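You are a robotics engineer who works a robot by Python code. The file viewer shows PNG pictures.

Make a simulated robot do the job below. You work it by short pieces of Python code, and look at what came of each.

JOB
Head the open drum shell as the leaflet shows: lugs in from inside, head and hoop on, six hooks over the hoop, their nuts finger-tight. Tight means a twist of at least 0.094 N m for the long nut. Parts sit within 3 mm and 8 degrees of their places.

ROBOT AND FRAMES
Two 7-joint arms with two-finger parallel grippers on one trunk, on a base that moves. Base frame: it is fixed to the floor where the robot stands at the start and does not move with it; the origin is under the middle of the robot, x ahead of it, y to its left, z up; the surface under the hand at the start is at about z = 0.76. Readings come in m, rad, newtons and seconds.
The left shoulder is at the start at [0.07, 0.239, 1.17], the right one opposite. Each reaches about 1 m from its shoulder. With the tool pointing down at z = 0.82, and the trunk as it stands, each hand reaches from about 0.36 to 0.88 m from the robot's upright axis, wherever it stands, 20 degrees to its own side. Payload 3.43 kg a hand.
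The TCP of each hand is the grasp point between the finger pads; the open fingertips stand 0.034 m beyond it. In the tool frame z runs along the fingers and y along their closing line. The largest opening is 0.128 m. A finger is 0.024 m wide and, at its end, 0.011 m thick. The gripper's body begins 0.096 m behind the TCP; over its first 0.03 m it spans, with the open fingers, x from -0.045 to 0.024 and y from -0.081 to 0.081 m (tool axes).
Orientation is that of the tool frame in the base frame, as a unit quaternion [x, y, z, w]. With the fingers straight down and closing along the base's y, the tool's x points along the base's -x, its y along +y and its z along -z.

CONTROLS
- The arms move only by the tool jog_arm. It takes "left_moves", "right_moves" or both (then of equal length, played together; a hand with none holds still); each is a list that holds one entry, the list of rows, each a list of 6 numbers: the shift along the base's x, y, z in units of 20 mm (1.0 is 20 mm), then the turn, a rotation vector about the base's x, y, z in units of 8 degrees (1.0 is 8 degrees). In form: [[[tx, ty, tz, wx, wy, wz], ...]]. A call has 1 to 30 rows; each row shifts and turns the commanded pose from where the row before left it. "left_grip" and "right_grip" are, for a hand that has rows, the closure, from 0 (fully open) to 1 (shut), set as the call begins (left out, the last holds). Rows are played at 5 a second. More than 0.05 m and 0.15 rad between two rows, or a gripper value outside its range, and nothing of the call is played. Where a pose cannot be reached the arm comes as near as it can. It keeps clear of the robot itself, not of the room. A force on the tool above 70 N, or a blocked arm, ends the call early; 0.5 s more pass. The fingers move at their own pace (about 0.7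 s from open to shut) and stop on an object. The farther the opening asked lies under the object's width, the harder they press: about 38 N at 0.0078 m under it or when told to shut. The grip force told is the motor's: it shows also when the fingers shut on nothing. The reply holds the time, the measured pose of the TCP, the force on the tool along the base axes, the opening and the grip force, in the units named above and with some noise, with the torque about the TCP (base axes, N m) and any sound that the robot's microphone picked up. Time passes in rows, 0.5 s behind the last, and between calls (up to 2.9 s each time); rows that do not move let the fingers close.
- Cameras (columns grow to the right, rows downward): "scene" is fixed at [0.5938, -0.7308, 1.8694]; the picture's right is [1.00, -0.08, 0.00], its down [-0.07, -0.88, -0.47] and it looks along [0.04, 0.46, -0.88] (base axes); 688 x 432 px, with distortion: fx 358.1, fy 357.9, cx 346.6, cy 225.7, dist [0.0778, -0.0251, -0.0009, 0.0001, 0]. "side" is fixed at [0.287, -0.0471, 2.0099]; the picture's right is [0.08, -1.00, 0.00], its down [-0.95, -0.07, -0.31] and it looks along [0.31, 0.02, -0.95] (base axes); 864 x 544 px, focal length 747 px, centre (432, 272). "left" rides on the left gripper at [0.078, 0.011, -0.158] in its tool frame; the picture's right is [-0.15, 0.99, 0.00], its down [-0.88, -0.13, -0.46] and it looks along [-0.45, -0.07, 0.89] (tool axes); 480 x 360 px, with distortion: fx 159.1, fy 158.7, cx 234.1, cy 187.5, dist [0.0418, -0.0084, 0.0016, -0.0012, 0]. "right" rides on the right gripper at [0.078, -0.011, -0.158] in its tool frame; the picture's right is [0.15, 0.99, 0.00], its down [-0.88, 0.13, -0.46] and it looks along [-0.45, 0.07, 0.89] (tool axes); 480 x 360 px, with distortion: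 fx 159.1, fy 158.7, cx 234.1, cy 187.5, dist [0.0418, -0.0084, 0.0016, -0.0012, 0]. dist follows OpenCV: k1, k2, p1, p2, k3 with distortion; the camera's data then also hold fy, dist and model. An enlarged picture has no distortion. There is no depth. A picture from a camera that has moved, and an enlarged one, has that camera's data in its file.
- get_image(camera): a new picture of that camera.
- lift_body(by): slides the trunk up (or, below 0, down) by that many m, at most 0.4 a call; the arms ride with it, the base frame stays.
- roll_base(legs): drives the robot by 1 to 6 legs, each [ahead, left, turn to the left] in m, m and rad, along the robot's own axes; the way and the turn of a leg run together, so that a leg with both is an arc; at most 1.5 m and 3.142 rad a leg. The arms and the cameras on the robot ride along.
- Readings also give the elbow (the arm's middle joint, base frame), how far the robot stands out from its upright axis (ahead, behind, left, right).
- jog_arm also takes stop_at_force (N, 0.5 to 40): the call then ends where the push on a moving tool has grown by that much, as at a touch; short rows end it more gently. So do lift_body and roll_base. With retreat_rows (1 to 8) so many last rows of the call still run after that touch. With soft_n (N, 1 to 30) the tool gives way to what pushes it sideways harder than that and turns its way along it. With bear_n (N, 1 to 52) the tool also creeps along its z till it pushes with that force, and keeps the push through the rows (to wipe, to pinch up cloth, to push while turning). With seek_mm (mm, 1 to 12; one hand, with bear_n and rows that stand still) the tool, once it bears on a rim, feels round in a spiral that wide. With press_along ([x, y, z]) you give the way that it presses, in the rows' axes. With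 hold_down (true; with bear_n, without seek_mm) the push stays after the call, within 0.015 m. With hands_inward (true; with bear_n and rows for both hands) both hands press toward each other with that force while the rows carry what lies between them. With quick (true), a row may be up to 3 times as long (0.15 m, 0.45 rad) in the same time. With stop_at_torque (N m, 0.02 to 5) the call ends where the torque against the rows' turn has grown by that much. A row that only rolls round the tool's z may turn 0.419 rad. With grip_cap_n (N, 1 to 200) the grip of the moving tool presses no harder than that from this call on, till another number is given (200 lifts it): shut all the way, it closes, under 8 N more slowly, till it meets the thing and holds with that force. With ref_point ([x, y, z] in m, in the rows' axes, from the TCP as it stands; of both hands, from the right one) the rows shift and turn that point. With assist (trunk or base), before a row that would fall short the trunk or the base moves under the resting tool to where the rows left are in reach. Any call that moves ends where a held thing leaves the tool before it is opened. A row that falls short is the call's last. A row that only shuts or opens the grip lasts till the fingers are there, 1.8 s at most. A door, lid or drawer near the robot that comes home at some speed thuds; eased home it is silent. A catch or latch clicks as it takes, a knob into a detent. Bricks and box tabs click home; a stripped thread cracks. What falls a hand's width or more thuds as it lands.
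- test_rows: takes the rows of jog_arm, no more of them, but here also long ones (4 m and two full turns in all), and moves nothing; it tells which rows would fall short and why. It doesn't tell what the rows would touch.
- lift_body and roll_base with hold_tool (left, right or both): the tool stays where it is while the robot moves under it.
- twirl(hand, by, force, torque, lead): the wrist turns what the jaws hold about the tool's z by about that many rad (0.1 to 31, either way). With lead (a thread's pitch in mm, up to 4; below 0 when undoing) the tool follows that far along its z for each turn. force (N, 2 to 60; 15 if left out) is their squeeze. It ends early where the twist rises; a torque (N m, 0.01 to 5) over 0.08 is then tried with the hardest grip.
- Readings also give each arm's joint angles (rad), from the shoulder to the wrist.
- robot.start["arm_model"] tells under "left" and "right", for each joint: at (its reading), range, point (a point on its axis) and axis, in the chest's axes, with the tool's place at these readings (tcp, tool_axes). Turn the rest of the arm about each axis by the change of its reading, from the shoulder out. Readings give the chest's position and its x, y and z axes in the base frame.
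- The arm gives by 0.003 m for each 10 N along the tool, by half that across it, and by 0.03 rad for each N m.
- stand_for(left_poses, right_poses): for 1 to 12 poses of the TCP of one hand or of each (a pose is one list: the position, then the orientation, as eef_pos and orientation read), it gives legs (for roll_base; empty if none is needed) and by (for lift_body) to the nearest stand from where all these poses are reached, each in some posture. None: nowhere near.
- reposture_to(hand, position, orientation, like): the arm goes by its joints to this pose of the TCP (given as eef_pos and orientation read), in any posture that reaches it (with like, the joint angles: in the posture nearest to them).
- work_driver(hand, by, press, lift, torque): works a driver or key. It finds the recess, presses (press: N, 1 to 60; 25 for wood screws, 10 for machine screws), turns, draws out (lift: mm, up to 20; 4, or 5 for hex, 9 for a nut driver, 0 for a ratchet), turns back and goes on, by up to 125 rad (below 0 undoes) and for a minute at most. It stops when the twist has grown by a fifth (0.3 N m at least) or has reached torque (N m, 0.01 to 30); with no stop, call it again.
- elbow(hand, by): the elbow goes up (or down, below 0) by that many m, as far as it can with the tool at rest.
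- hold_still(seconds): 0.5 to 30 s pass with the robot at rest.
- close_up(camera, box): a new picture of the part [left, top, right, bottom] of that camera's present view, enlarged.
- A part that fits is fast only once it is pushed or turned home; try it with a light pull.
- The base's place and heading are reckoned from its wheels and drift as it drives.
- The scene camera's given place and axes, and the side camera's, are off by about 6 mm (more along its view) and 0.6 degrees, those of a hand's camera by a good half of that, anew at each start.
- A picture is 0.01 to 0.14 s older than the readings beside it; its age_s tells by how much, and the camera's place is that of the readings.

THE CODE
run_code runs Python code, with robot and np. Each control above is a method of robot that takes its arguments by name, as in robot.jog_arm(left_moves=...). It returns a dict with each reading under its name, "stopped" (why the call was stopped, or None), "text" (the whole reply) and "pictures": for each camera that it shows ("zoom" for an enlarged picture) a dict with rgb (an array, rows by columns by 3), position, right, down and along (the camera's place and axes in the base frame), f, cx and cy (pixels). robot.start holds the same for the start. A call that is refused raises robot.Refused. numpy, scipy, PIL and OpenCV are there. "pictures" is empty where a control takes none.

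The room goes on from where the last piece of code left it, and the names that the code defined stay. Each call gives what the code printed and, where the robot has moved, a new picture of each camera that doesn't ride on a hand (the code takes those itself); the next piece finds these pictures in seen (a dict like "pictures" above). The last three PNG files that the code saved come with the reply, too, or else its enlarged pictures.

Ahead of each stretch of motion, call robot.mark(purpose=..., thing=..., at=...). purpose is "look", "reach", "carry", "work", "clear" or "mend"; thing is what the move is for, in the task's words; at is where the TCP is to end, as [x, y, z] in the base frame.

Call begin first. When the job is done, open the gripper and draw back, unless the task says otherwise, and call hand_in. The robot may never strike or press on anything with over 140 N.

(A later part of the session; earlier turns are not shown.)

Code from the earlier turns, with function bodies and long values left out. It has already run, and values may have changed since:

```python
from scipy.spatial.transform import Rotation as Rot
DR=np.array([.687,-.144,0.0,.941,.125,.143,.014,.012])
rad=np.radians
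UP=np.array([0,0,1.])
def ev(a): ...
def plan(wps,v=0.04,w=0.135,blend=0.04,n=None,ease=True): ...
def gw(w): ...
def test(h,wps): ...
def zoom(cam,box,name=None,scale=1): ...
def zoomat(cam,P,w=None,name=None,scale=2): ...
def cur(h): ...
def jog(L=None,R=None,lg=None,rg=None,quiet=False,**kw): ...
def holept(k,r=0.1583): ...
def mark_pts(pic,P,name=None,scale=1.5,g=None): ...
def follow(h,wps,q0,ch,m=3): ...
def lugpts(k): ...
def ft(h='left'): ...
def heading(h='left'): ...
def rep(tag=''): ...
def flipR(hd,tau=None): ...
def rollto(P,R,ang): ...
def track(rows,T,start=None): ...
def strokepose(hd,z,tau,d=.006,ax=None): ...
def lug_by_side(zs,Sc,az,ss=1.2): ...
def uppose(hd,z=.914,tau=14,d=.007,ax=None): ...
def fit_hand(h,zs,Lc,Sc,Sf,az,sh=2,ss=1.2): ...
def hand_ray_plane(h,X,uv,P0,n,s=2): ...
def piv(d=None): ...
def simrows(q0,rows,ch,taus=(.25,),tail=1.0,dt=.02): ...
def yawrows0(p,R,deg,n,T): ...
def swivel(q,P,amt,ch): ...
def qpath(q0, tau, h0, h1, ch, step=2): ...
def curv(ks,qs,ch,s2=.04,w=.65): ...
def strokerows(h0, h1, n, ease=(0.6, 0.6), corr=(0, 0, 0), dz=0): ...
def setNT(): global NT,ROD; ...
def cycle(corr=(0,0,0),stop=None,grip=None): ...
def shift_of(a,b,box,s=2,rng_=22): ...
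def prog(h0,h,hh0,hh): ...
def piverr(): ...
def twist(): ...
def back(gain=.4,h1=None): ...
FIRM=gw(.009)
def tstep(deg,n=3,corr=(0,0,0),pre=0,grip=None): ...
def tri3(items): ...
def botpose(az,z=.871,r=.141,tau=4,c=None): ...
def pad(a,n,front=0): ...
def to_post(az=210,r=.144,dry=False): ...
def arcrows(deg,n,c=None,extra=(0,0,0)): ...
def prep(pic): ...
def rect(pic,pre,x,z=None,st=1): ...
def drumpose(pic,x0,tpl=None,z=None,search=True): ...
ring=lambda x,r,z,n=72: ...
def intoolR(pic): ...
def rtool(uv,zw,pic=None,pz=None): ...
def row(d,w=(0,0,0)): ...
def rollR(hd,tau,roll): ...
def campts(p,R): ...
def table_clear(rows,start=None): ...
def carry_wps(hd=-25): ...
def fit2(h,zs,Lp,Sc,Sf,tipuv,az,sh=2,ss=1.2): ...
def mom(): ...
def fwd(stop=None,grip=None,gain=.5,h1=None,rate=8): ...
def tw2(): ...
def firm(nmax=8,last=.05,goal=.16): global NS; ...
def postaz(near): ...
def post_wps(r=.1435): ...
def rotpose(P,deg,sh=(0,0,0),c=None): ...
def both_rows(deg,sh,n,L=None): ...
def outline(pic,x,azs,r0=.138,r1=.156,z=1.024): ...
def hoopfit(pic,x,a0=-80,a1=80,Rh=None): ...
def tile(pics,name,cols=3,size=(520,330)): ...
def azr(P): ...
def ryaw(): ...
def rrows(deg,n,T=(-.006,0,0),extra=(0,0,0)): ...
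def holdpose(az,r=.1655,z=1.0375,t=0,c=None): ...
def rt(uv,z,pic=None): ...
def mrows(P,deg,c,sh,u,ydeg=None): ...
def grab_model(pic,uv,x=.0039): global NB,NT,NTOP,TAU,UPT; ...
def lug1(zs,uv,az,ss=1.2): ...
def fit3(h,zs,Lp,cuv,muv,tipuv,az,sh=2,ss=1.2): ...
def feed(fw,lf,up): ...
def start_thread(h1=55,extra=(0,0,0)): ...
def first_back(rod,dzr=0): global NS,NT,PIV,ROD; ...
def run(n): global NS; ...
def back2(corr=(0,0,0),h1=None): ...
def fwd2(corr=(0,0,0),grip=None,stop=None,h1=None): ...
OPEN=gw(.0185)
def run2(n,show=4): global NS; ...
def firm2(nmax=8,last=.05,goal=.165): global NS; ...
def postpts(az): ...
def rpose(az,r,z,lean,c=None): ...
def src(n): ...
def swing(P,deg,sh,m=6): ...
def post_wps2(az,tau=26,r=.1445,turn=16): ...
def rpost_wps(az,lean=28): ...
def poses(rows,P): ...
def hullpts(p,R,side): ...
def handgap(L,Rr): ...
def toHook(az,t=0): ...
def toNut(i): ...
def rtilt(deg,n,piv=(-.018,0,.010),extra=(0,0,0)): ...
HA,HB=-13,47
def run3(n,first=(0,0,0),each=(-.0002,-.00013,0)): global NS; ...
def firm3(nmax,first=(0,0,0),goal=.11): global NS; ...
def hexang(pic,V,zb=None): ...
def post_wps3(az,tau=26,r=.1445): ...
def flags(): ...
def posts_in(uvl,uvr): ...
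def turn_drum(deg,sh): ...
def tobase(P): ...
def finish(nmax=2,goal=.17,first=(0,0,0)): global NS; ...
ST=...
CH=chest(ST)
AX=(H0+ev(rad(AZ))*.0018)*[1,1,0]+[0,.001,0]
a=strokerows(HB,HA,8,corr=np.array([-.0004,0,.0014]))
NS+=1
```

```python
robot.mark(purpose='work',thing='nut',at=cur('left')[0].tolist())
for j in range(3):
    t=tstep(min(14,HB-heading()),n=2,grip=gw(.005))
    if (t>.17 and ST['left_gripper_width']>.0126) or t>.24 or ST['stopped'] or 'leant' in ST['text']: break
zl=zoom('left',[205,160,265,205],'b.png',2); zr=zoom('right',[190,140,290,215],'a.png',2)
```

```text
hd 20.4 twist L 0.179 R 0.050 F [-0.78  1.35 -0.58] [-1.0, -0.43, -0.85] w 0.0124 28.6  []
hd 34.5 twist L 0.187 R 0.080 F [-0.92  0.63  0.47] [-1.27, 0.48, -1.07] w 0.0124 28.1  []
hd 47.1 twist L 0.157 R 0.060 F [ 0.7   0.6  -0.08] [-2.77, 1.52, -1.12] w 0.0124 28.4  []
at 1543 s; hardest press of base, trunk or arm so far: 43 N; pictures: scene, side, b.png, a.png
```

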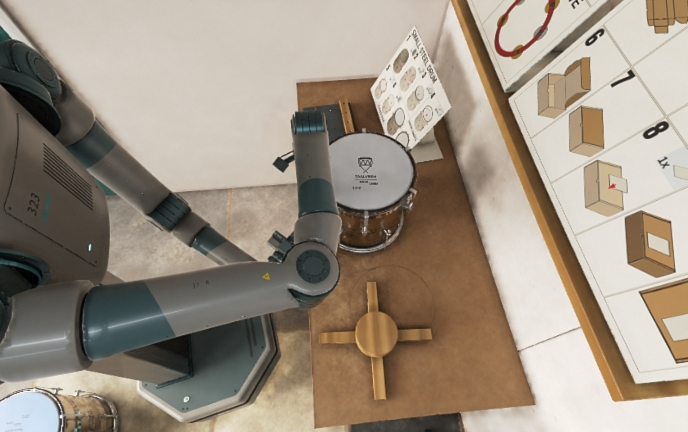

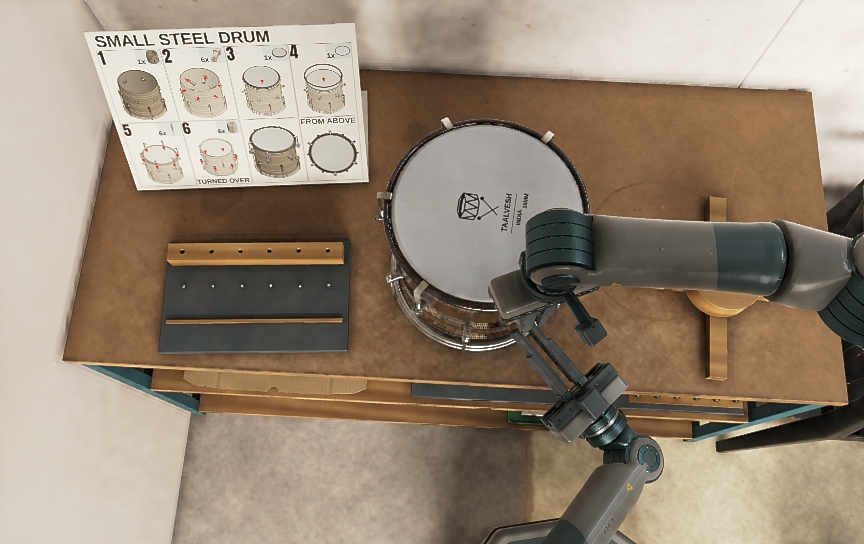

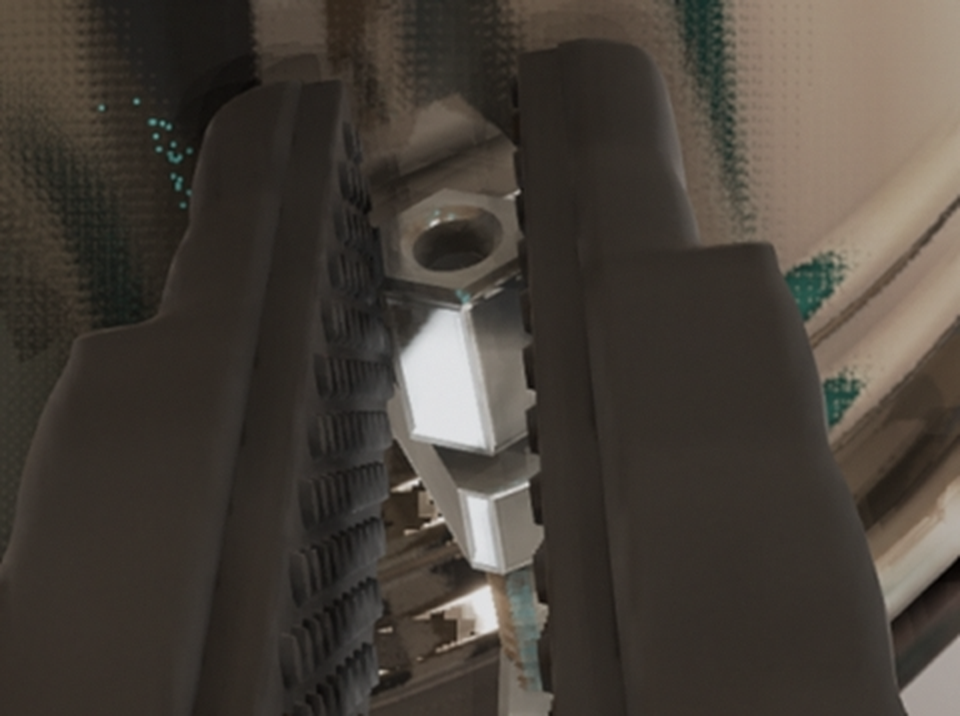

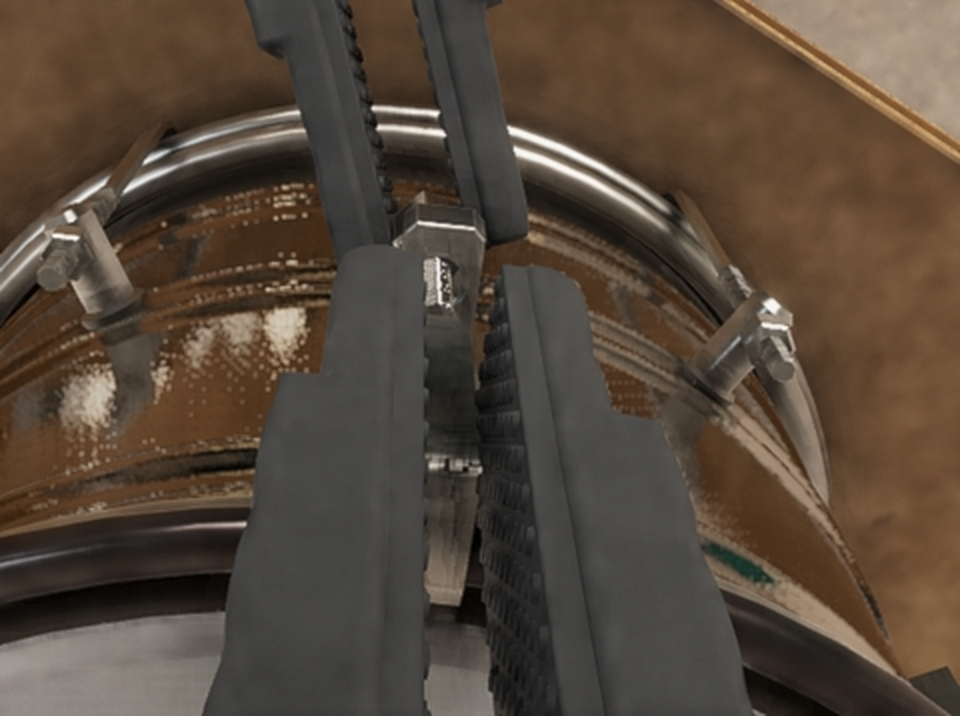

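```python
robot.mark(purpose='work',thing='nut',at=cur('left')[0].tolist())
back2(corr=(-.0002,0,0)); NS+=1
for j in range(4):
    t=tstep(16 if j==0 else 11,n=3 if j==0 else 2,pre=2 if j==0 else 0,grip=gw(.005))
    if (t>.19 and ST['left_gripper_width']>.0127) or t>.28 or ST['stopped'] or 'leant' in ST['text']: break
zl=zoom('left',[205,160,265,205],'b.png',2); zr=zoom('right',[190,140,290,215],'a.png',2)
```

```text
back hd -12.3 nut [-1.6 -0.7  2.9] FL [-0.2  0.9 -0.7] Tz 0.009 w 0.0184 | R [-1.4  1.9 -1.9] [-2.0, -1.4, -0.6] -0.01  []
hd 3.1 twist L 0.236 R 0.120 F [0.71 2.64 2.71] [-1.33, -2.53, -0.96] w 0.0135 33.5  []
at 1548 s; hardest press of base, trunk or arm so far: 43 N; pictures: scene, side, b.png, a.png
```

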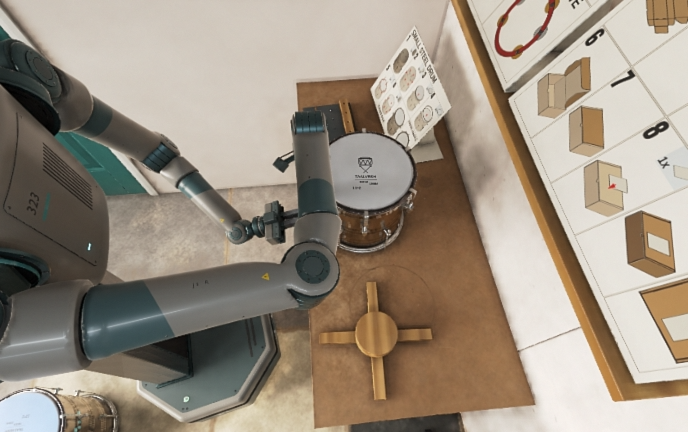

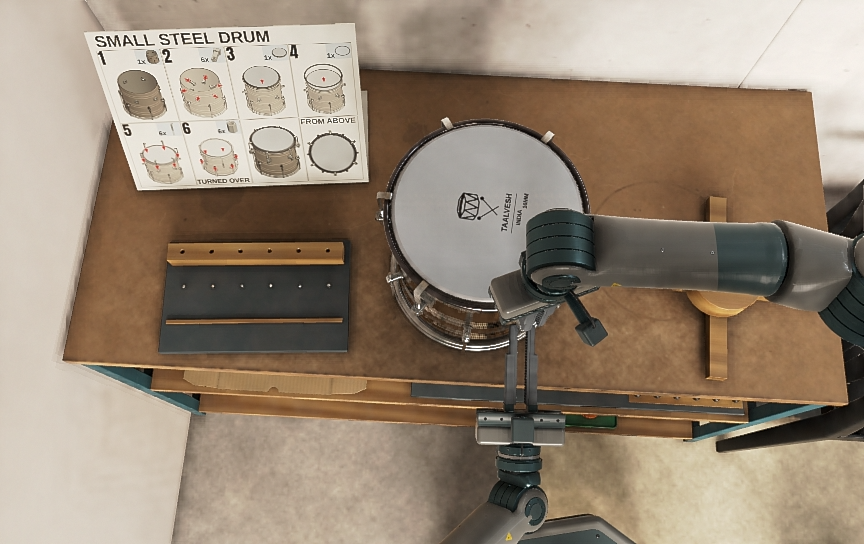

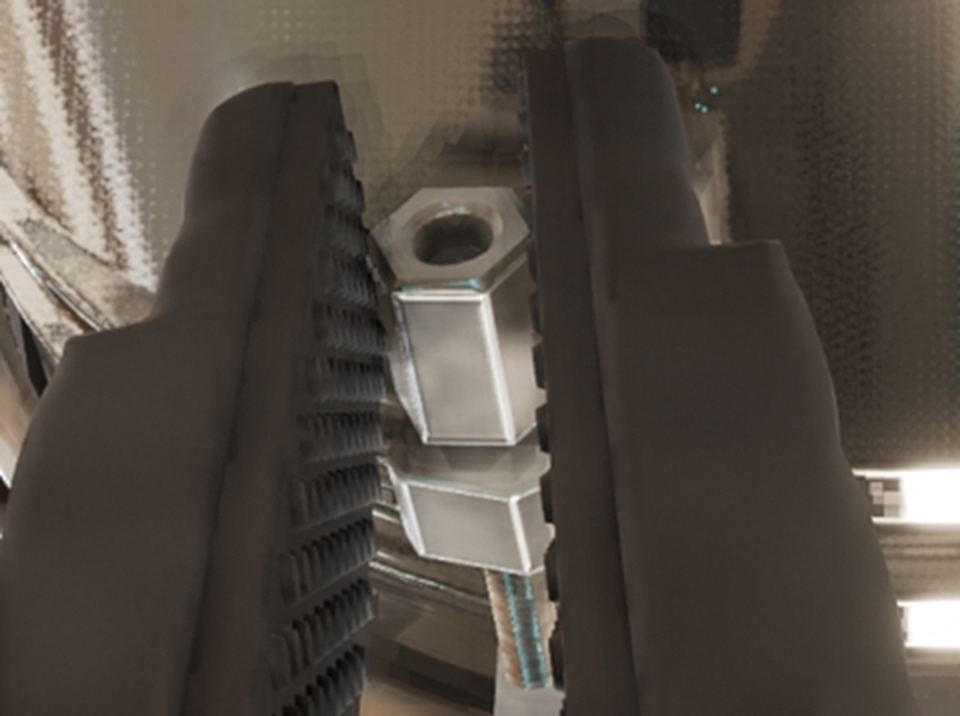

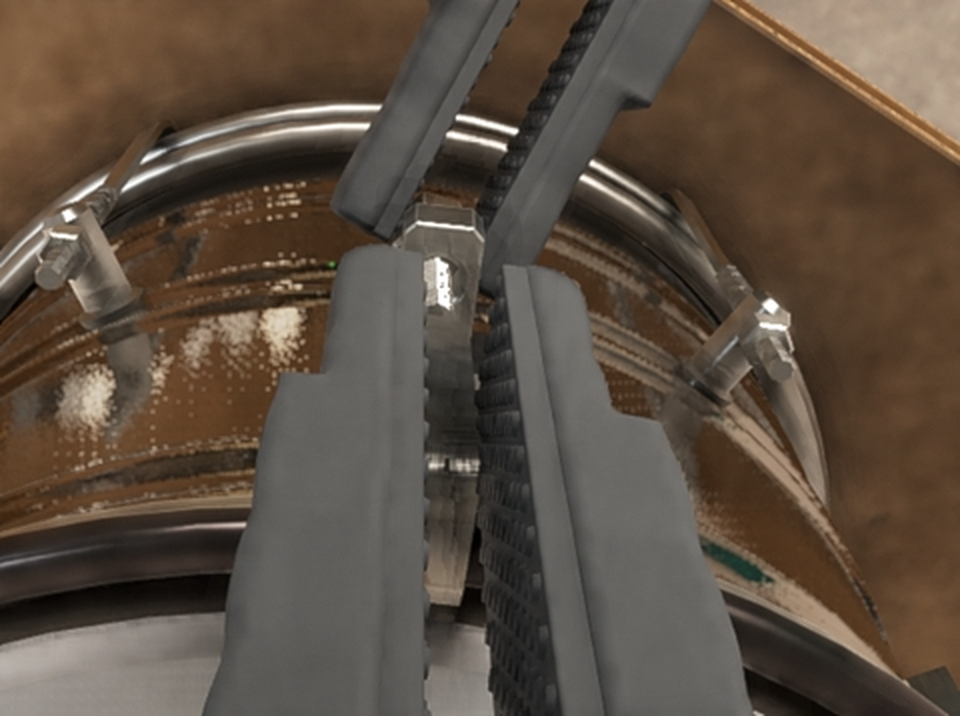

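```python
ang,c=hexang(zl,[(418,188),(500,187),(530,235),(485,290),(398,290),(372,235)])
robot.mark(purpose='work',thing='nut',at=cur('left')[0].tolist())
h1=max(-14,min(-8,ang if ang<0 else ang-60)); print(h1)
back2(corr=(0,.0007,0),h1=h1)
t=tstep(9,n=2,pre=2,grip=1)
zl=zoom('left',[205,160,265,205],'b.png',2); zr=zoom('right',[190,140,290,215],'a.png',2)
```

```text
centre in tool [0.0013 0.0006 0.0237] radius 0.0068 vertex headings [np.float64(-76.4), np.float64(-16.4), np.float64(43.6)]
-14
back hd -13.6 nut [-2.3  0.2  1.6] FL [ 0.1  0.1 -0.7] Tz -0.043 w 0.0183 | R [-1.5  1.9 -1.9] [-0.8, -2.8, -1.2] 0.04  []
hd -5.1 twist L 0.292 R 0.150 F [0.92 0.39 0.45] [-1.58, -2.74, -1.23] w 0.0127 37.9  []
at 1551 s; hardest press of base, trunk or arm so far: 43 N; pictures: scene, side, b.png, a.png
```

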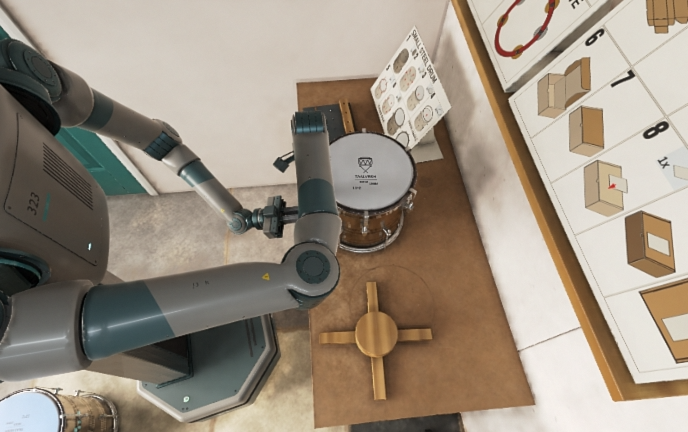

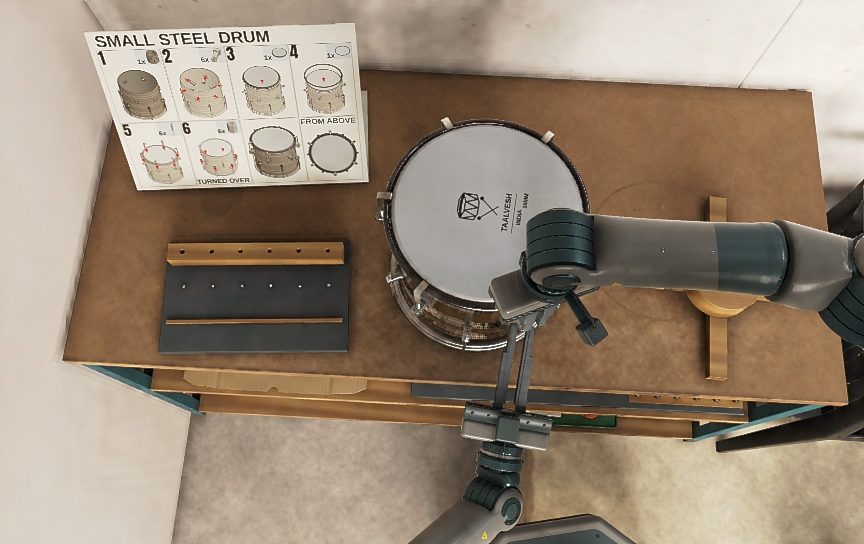

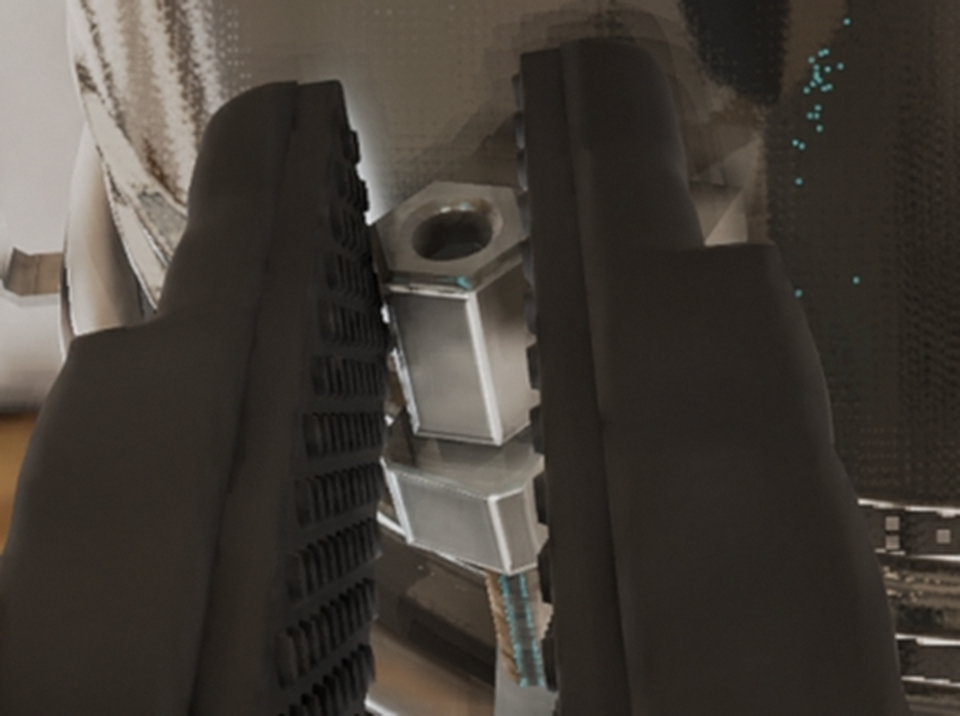

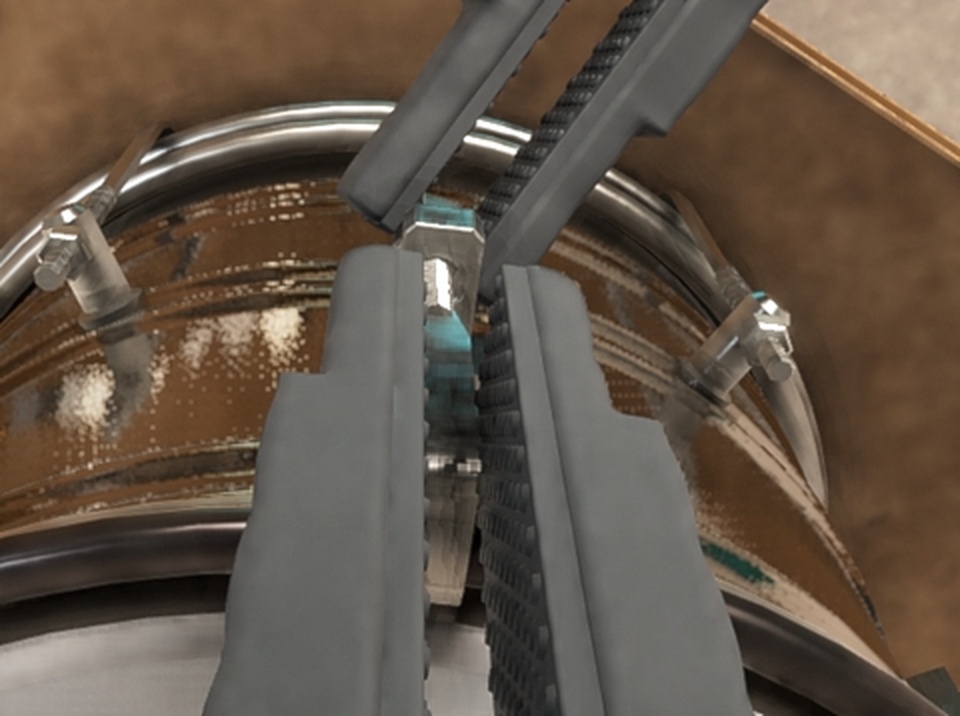

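```python
DR[:3]=[0.7030,-0.0988,DR[2]-rad(.4)]
z3=zoomat('scene',holept(3)+UP*.03,w=70); z4=zoomat('scene',holept(4)+UP*.04,w=70)
def hookpts(k):
    o=ev(DR[2]+k*np.pi/3); t=np.cross(UP,o); c=np.r_[DR[:2],0]
    return np.array([c+o*r+t*s+UP*z for r,z in((.141,1.030),(.159,1.028),(.1583,.985)) for s in(-.005,.005)])
a=mark_pts(z3,np.r_[lugpts(3),hookpts(3)],'a.png',1.4); b=mark_pts(z4,np.r_[lugpts(4),hookpts(4)],'b.png',1.4)
ps=[mark_pts(zoomat('side',holept(k)+UP*.05,w=72),np.r_[lugpts(k),hookpts(k)],None,1) for k in(4,5,0,1)]
tile(ps,'c.png',2,(700,440))
```

```text
at 1551 s; hardest press of base, trunk or arm so far: 43 N; pictures: a.png, b.png, c.png
```

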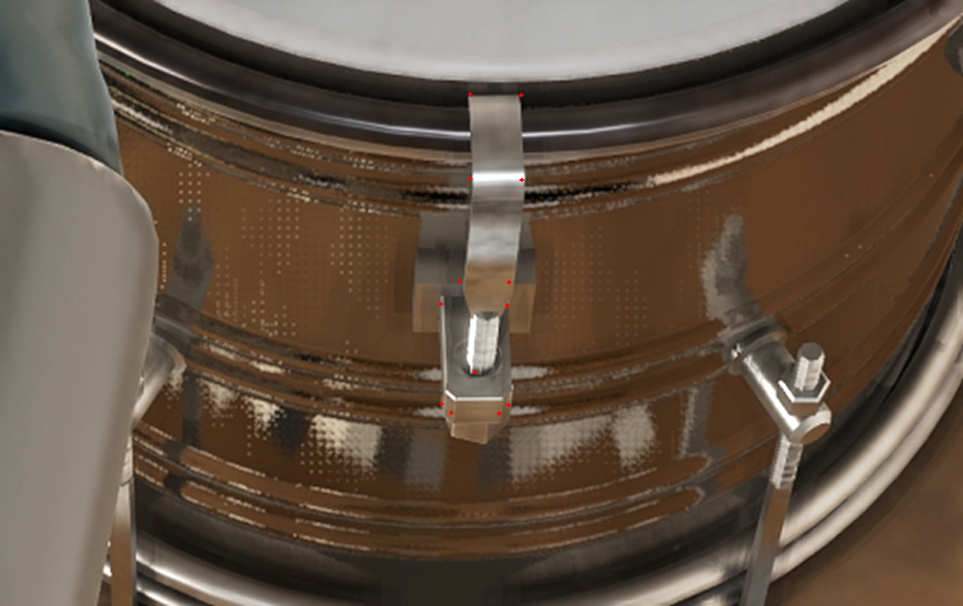

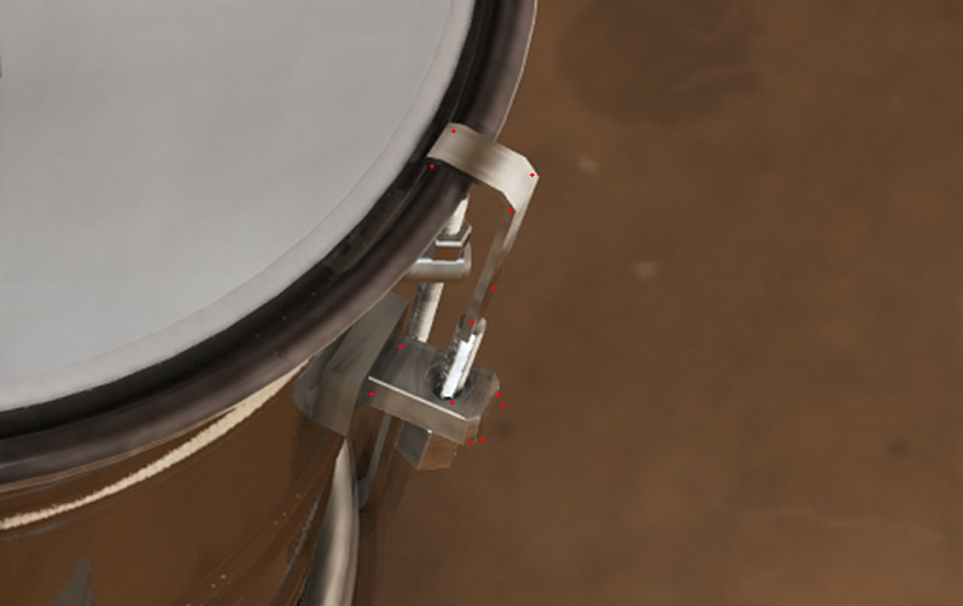

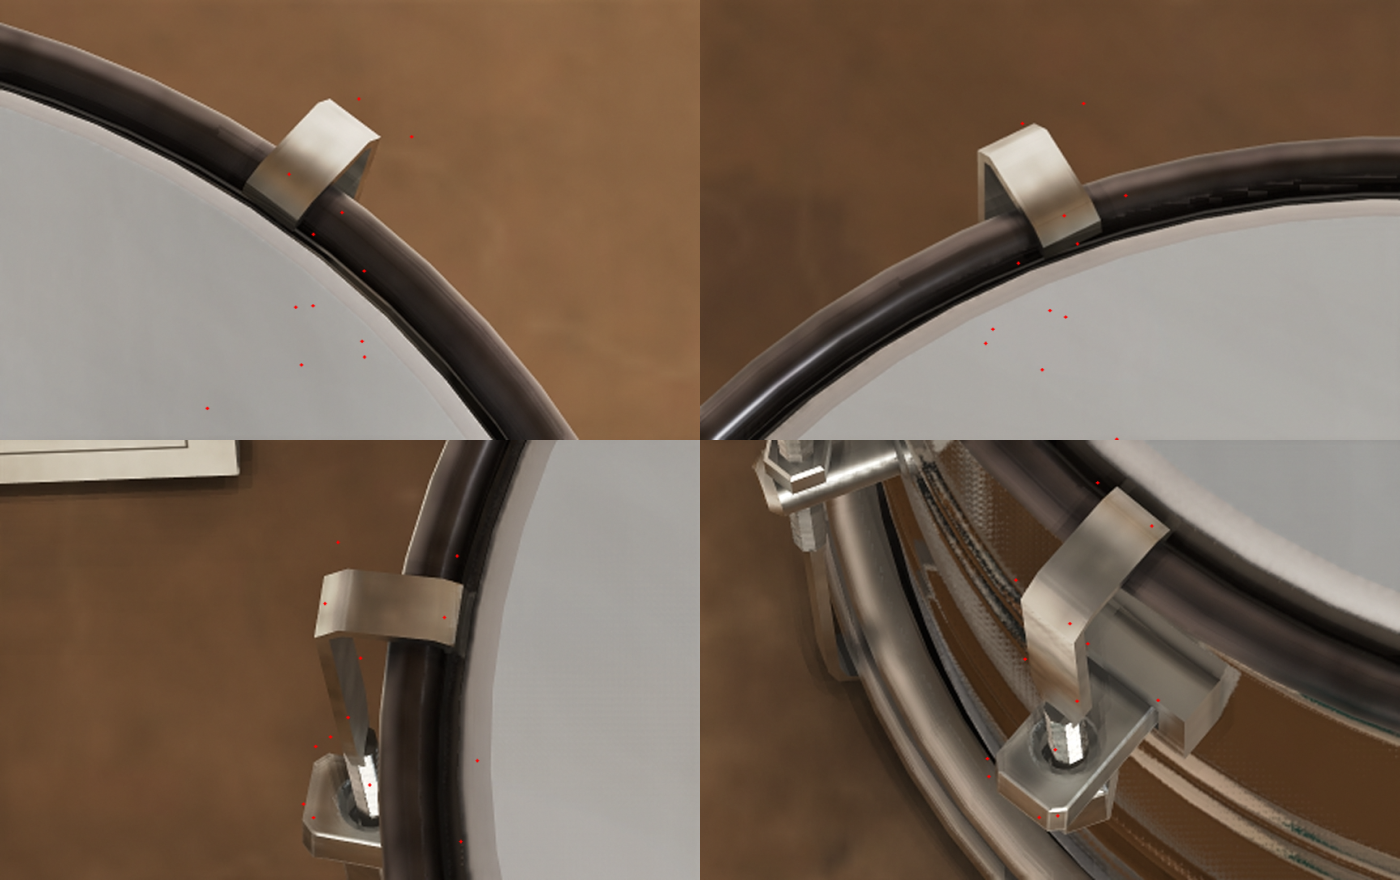

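```python
DR[:3]=[0.7025,-0.0985,DR[2]+rad(.4)]
azL=postaz(175); azR=postaz(235); print(azL,azR)
W=post_wps3(azL); tl=test('left',W+swing(W[-1],-60,(0,0,0))); print(tl[:400])
rowsL=plan([cur('left')]+W[:3],w=.145)
WR=rpost_wps(azR); WR[2]=rpose(azR+.8,.178,.895,28); WR[3]=rpose(azR,.1525,.865,28); tr=test('right',WR+swing(WR[-1],-60,(0,0,0))); print(tr[:400])
rowsR=plan([cur('right')]+WR[:3],v=.03,w=.11,blend=.02); n=len(rowsL)+2; g=handgap(pad(rowsL,n,2),pad(rowsR,n,n-len(rowsR))).min(); print(n,g,table_clear(rowsL).min())
print([np.hypot(*(hullpts(*P_,'left')[:,:2]-DR[:2]).T).min().round(3) for P_ in poses(rowsL,cur('left'))])
assert 'short' not in tl+tr and g>.05 and n<=30
robot.mark(purpose='reach',thing='drum shell',at=W[2][0].tolist())
jog(pad(rowsL,n,2),pad(rowsR,n,n-len(rowsR)),lg=gw(.022),rg=gw(.03),quiet=True); print(flags())
for h,T in(('left',W[2]),('right',WR[2])): p,R=cur(h); print(h,(p-T[0]).round(4),np.degrees(Rot.from_matrix(R@T[1].T).as_rotvec()).round(1),ST[h+'_ft_force'],ST[h+'_joint angles'])
zl=zoom('left',[180,130,290,212],'a.png',2); zr=zoom('right',[190,125,300,207],'b.png',2)
zs=zoomat('side',holept(2)+UP*.03,w=72); mark_pts(zs,lugpts(2),'c.png',1.2);
```

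```text
174.52327116643778 234.52327116643778
every row is in reach
every row is in reach
27 0.065 0.092
[np.float64(0.15), np.float64(0.165), np.float64(0.167), np.float64(0.168), np.float64(0.169), np.float64(0.17), np.float64(0.172), np.float64(0.173), np.float64(0.174), np.float64(0.175), np.float64(0.175), np.float64(0.176), np.float64(0.176), np.float64(0.176), np.float64(0.175), np.float64(0.175), np.float64(0.175), np.float64(0.175), np.float64(0.175), np.float64(0.174), np.float64(0.174), np.float64(0.175), np.float64(0.175), np.float64(0.175), np.float64(0.175)]
(None, [])
left [-0.0006 -0.0001  0.0001] [ 0.   0.  -0.2] [0.7, 1.0, -0.1] [0.539, 0.876, -1.513, 2.025, -0.621, -0.902, -1.499]
right [ 0.0019 -0.001   0.001 ] [-0.1  0.3 -0.4] [0.2, 0.4, -0.3] [1.103, 0.466, -1.653, 1.834, -2.409, 1.047, -2.328]
at 1557 s; hardest press of base, trunk or arm so far: 43 N; pictures: scene, side, a.png, b.png, c.png
```

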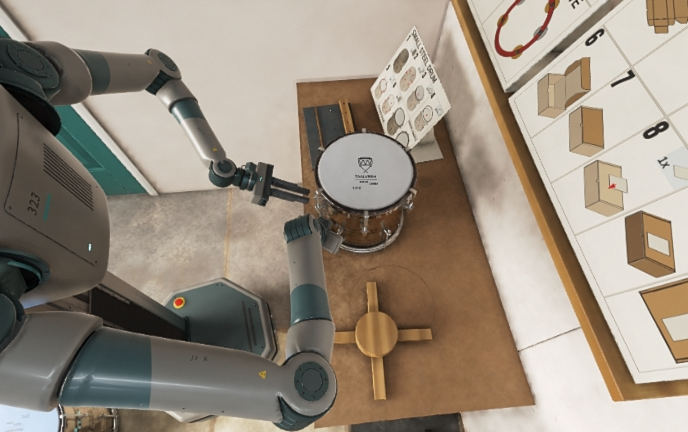

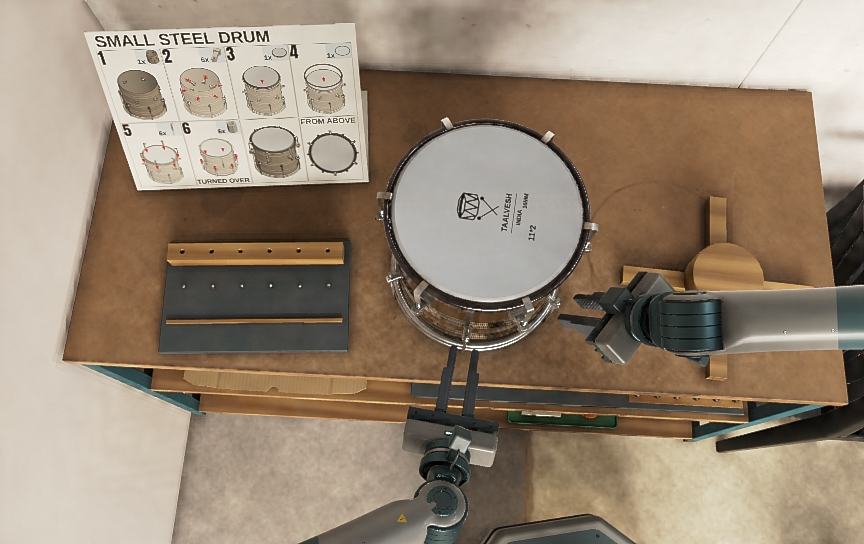

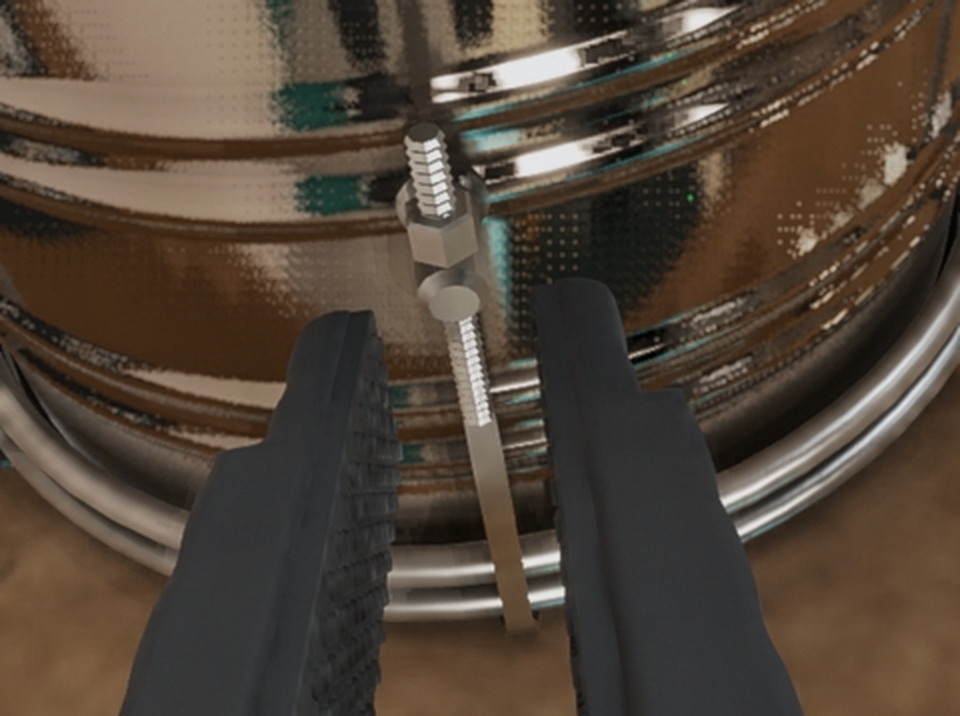

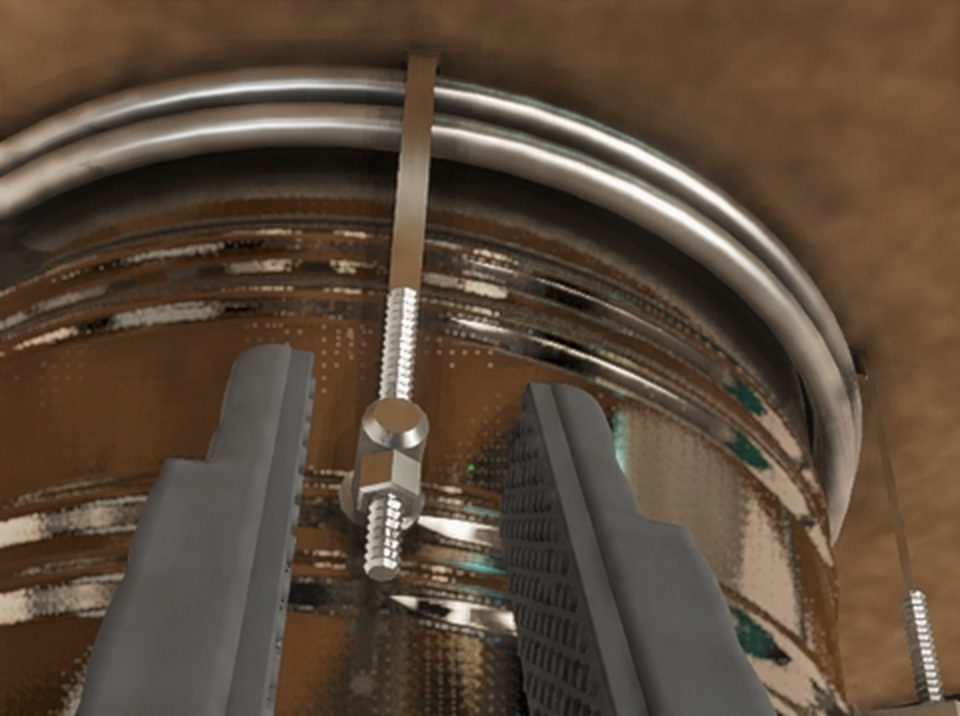

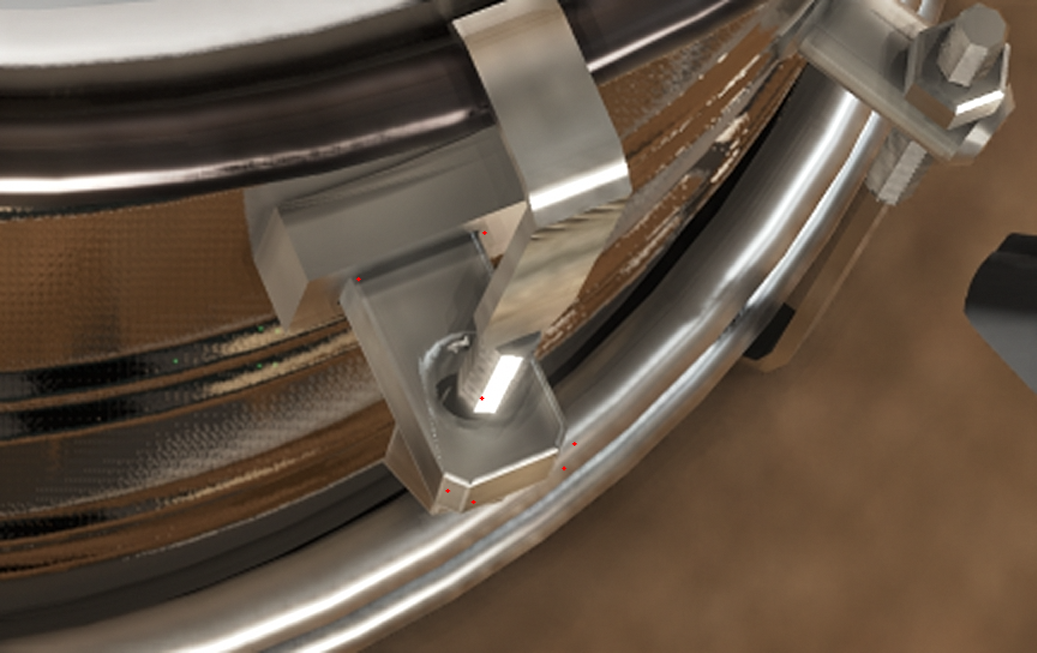

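```python
posts_in((455,302),(395,419))
if .010<ST['left_gripper_width']<.0118 and .010<ST['right_gripper_width']<.0118 and np.linalg.norm(ST['left_mean force'])<4:
    turn_drum(-60.5,(-.003,-.002,0))
    zs3=zoom('side',[390,100,650,380],'b.png',1.3); xl=drumpose(zs3,DR[:3]+[0.003,-.003,rad(-60)]); xh=hoopfit(zs3,xl-[.005,-.002,0],-120,120)
    DR[:3]=[xh[0]+.001,xh[1]-.001,xl[2]+rad(.6)]; AZ=(np.degrees(DR[2])+180)%360; print(AZ,DR[:3])
    zs=zoomat('side',holept(3)+UP*.03,w=72); im=mark_pts(zs,lugpts(3),'a.png',1.2)
    zc=zoomat('scene',holept(3)+UP*.03,w=70,name='c.png',scale=1.4)
```

```text
left [ 5.6 -0.2 50.3] r 0.1615
right [-7.4  0.6 60.4] r 0.1584
[ 0.034  -0.0032 -0.0021] [ 0.0139  0.0211 -0.031 ]
[0.3, -0.5, 0.3] [-0.3, 0.9, 0.0] None
left [ 0.5286 -0.0817  0.8897] [0.0, 0.23, -0.12] [-0.02, -0.03, 0.36] 0.0109 37.7
right [ 0.6045 -0.2357  0.895 ] [1.83, -0.77, -0.11] [-0.05, -0.04, 0.09] 0.0105 37.7
every row is in reach
(None, [])
left [0.6279 0.0601 0.8898] [-5.8, 0.9, 0.6] [-0.09, 0.12, 0.51] 0.011 [0.784, 0.607, -0.934, 0.684, -0.871, 1.251, -1.874]
right [ 0.5314 -0.082   0.8958] [5.2, 0.8, -0.5] [0.07, -0.06, 0.19] 0.0105 [1.025, -0.201, -1.691, 1.278, -2.555, 1.574, -1.237]
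-65.5743184690058 -5.213641669482031
drum [ 0.704  -0.1025] deg -336.19 corr 0.97
hoop [ 0.701  -0.0991  0.1478] 97 rms 0.00035
204.41051817525005 [ 0.702  -0.1001 -5.8571]
at 1567 s; hardest press of base, trunk or arm so far: 43 N; pictures: scene, side, b.png, a.png, c.png
```

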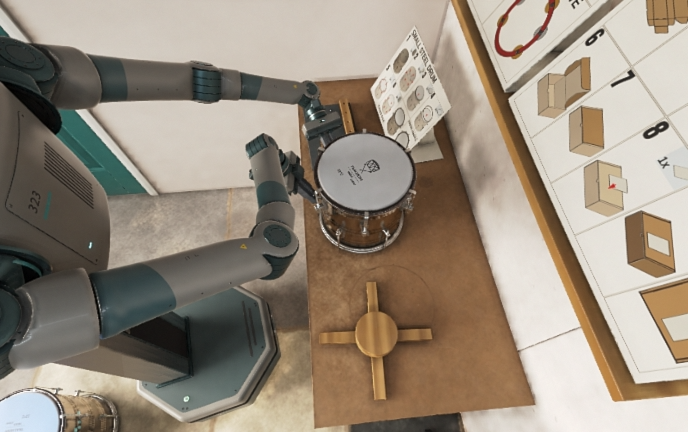

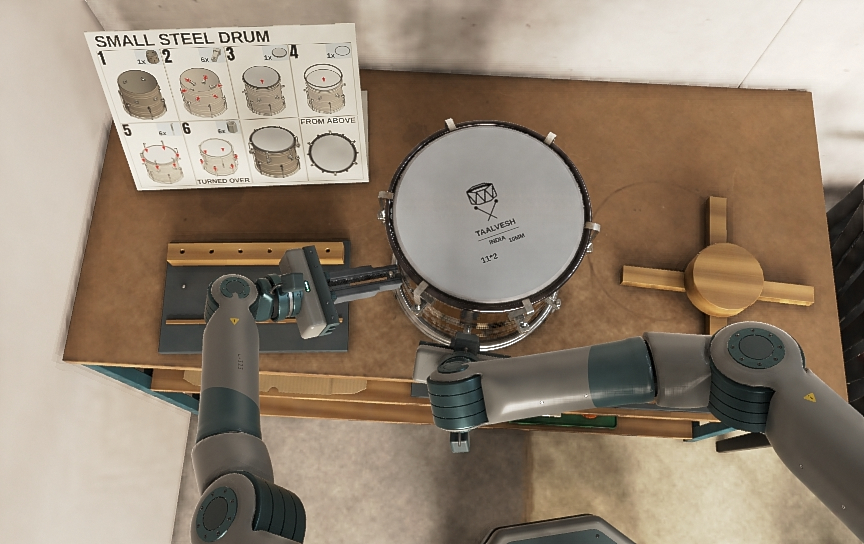

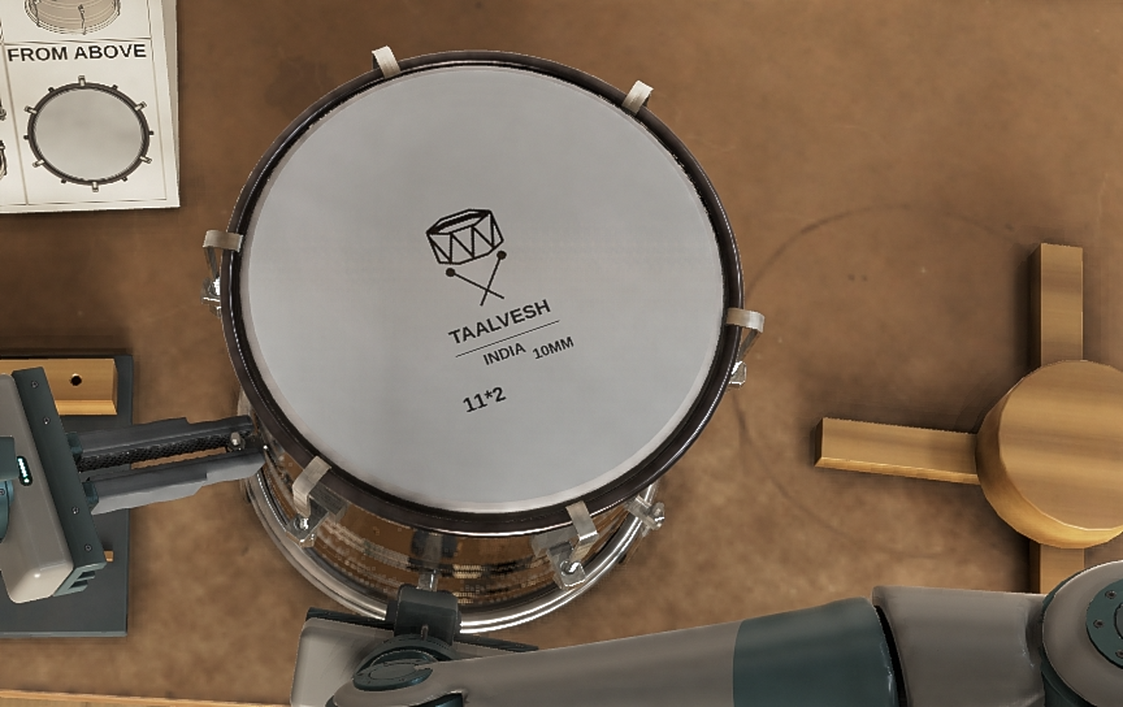

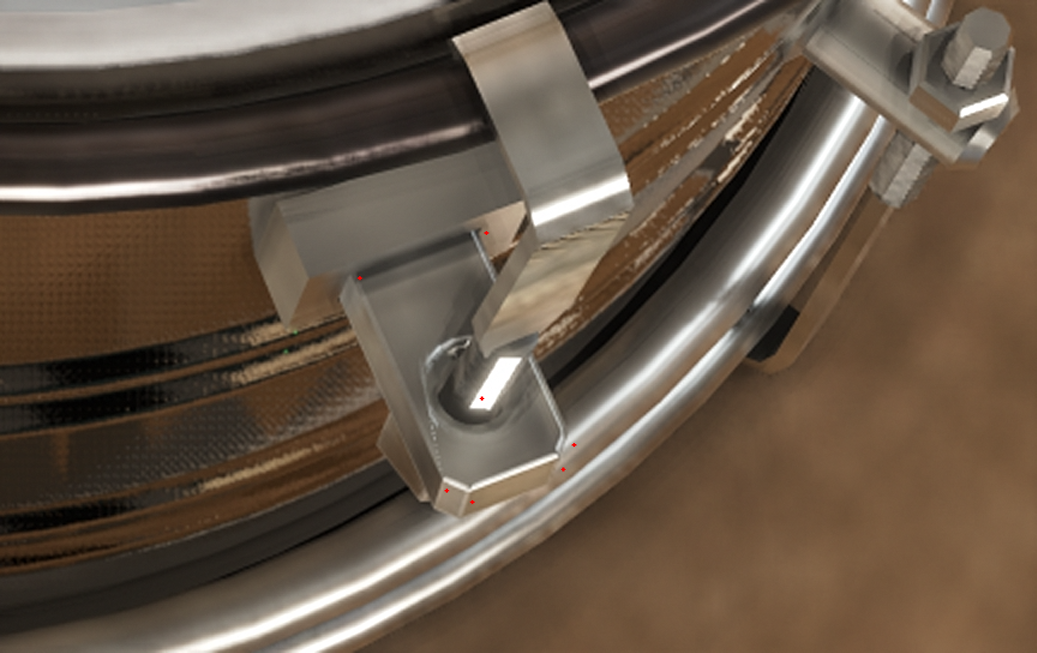

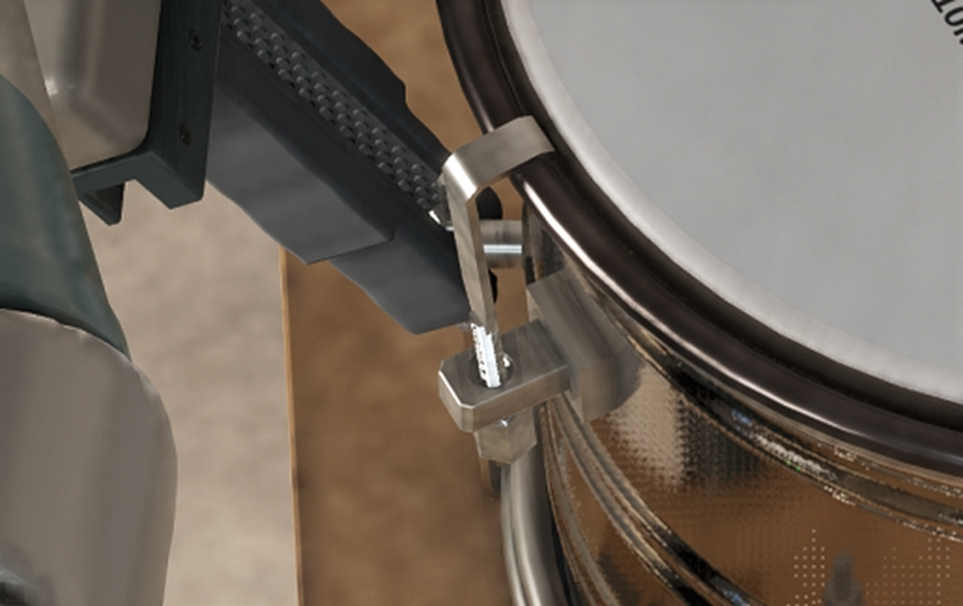

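```python
H0=lug1(zs,(470,487),AZ); print(H0.round(4))
NT=np.array([0,0,.0245]); ROD=np.array([0.5564,-0.1644,0.9195]); AX=H0*[1,1,0]
def atnut(hd,back=0): R=flipR(rad(hd),rad(16)); return ROD-R@NT-ev(rad(hd))*back,R
def toNutCheck(hd):
    p,R=cur('left'); b=p-R[:,2]*.045+UP*.004
    def ar(az,r,z,h,tau,roll): R=rollR(h,tau,roll); return np.r_[DR[:2],z]+ev(rad(az))*r-R[:,2]*.034,R
    return [(b,R,.015),ar(140,.205,.895,-45,18,-50),ar(172,.205,.905,-25,0,-120),atnut(hd,.045),atnut(hd,.018)]
WL=toNutCheck(-14); WR=toHook(AZ,t=-.002); WR[-1]=holdpose(AZ,r=.165,t=-.002)
print(test('left',WL+[atnut(-14),atnut(15),atnut(47)])[:400]); print(test('right',WR)[:200])
w,o_=follow('left',WL+[atnut(-14),atnut(15),atnut(47)],ST['left_joint angles'],CH)
for q,e,el in o_: print('  ',q.round(2),round(e,4),el.round(3))
rowsL=plan([cur('left')]+WL,v=.035,w=.145,blend=.03); rowsR=plan([cur('right')]+WR,v=.025,w=.10,blend=.02); n=len(rowsL)+1
print(n,len(rowsR),table_clear(rowsL)); print(handgap(pad(rowsL,n,1),pad(rowsR,n,1)))
print([float(np.hypot(*(hullpts(*P_,'left')[:,:2]-DR[:2]).T).min().round(3)) for P_ in poses(rowsL,cur('left'))])
```

```text
[ 0.5594 -0.1652  0.9457]
every row is in reach
every row is in reach
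   [ 0.8   0.66 -0.92  0.66 -0.86  1.32 -1.88] 0.0002 [0.242 0.164 1.157]
   [ 0.33  0.95 -0.84  1.4  -0.5   0.64 -1.04] 0.0003 [0.067 0.218 1.142]
   [-0.14  0.7  -0.55  1.69  0.17  0.38 -0.71] 0.0002 [-0.042  0.119  1.049]
   [-0.11  0.42 -0.65  1.56  0.53  0.64 -0.25] 0.0 [-0.016  0.018  0.991]
   [-0.05  0.39 -0.66  1.52  0.53  0.62 -0.24] 0.0001 [0.007 0.01  0.985]
   [-0.02  0.37 -0.67  1.49  0.53  0.61 -0.24] 0.0001 [0.023 0.005 0.983]
   [-0.17 -0.06 -0.36  1.45  0.55  0.67 -0.67] 0.0001 [ 0.001 -0.177  0.965]
   [-0.03 -0.32 -0.33  1.14  0.77  1.2  -1.07] 0.0 [ 0.088 -0.269  0.987]
29 13 [0.121 0.134 0.127 0.114 0.103 0.093 0.085 0.078 0.074 0.074 0.076 0.082 0.076 0.09  0.092 0.1   0.11  0.12  0.129 0.127 0.123 0.118 0.111 0.108 0.107 0.107
 0.095 0.083]
[0.093 0.101 0.118 0.122 0.127 0.134 0.144 0.154 0.158 0.162 0.165 0.161 0.148 0.137 0.129 0.122 0.116 0.111 0.106 0.101 0.095 0.089 0.083 0.079 0.075 0.073
 0.073 0.07  0.07 ]
[0.154, 0.176, 0.183, 0.183, 0.184, 0.185, 0.188, 0.19, 0.192, 0.193, 0.193, 0.192, 0.191, 0.191, 0.192, 0.193, 0.194, 0.195, 0.194, 0.192, 0.188, 0.184, 0.18, 0.177, 0.174, 0.171, 0.159, 0.149]
at 1567 s; hardest press of base, trunk or arm so far: 43 N; pictures: scene, side
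```

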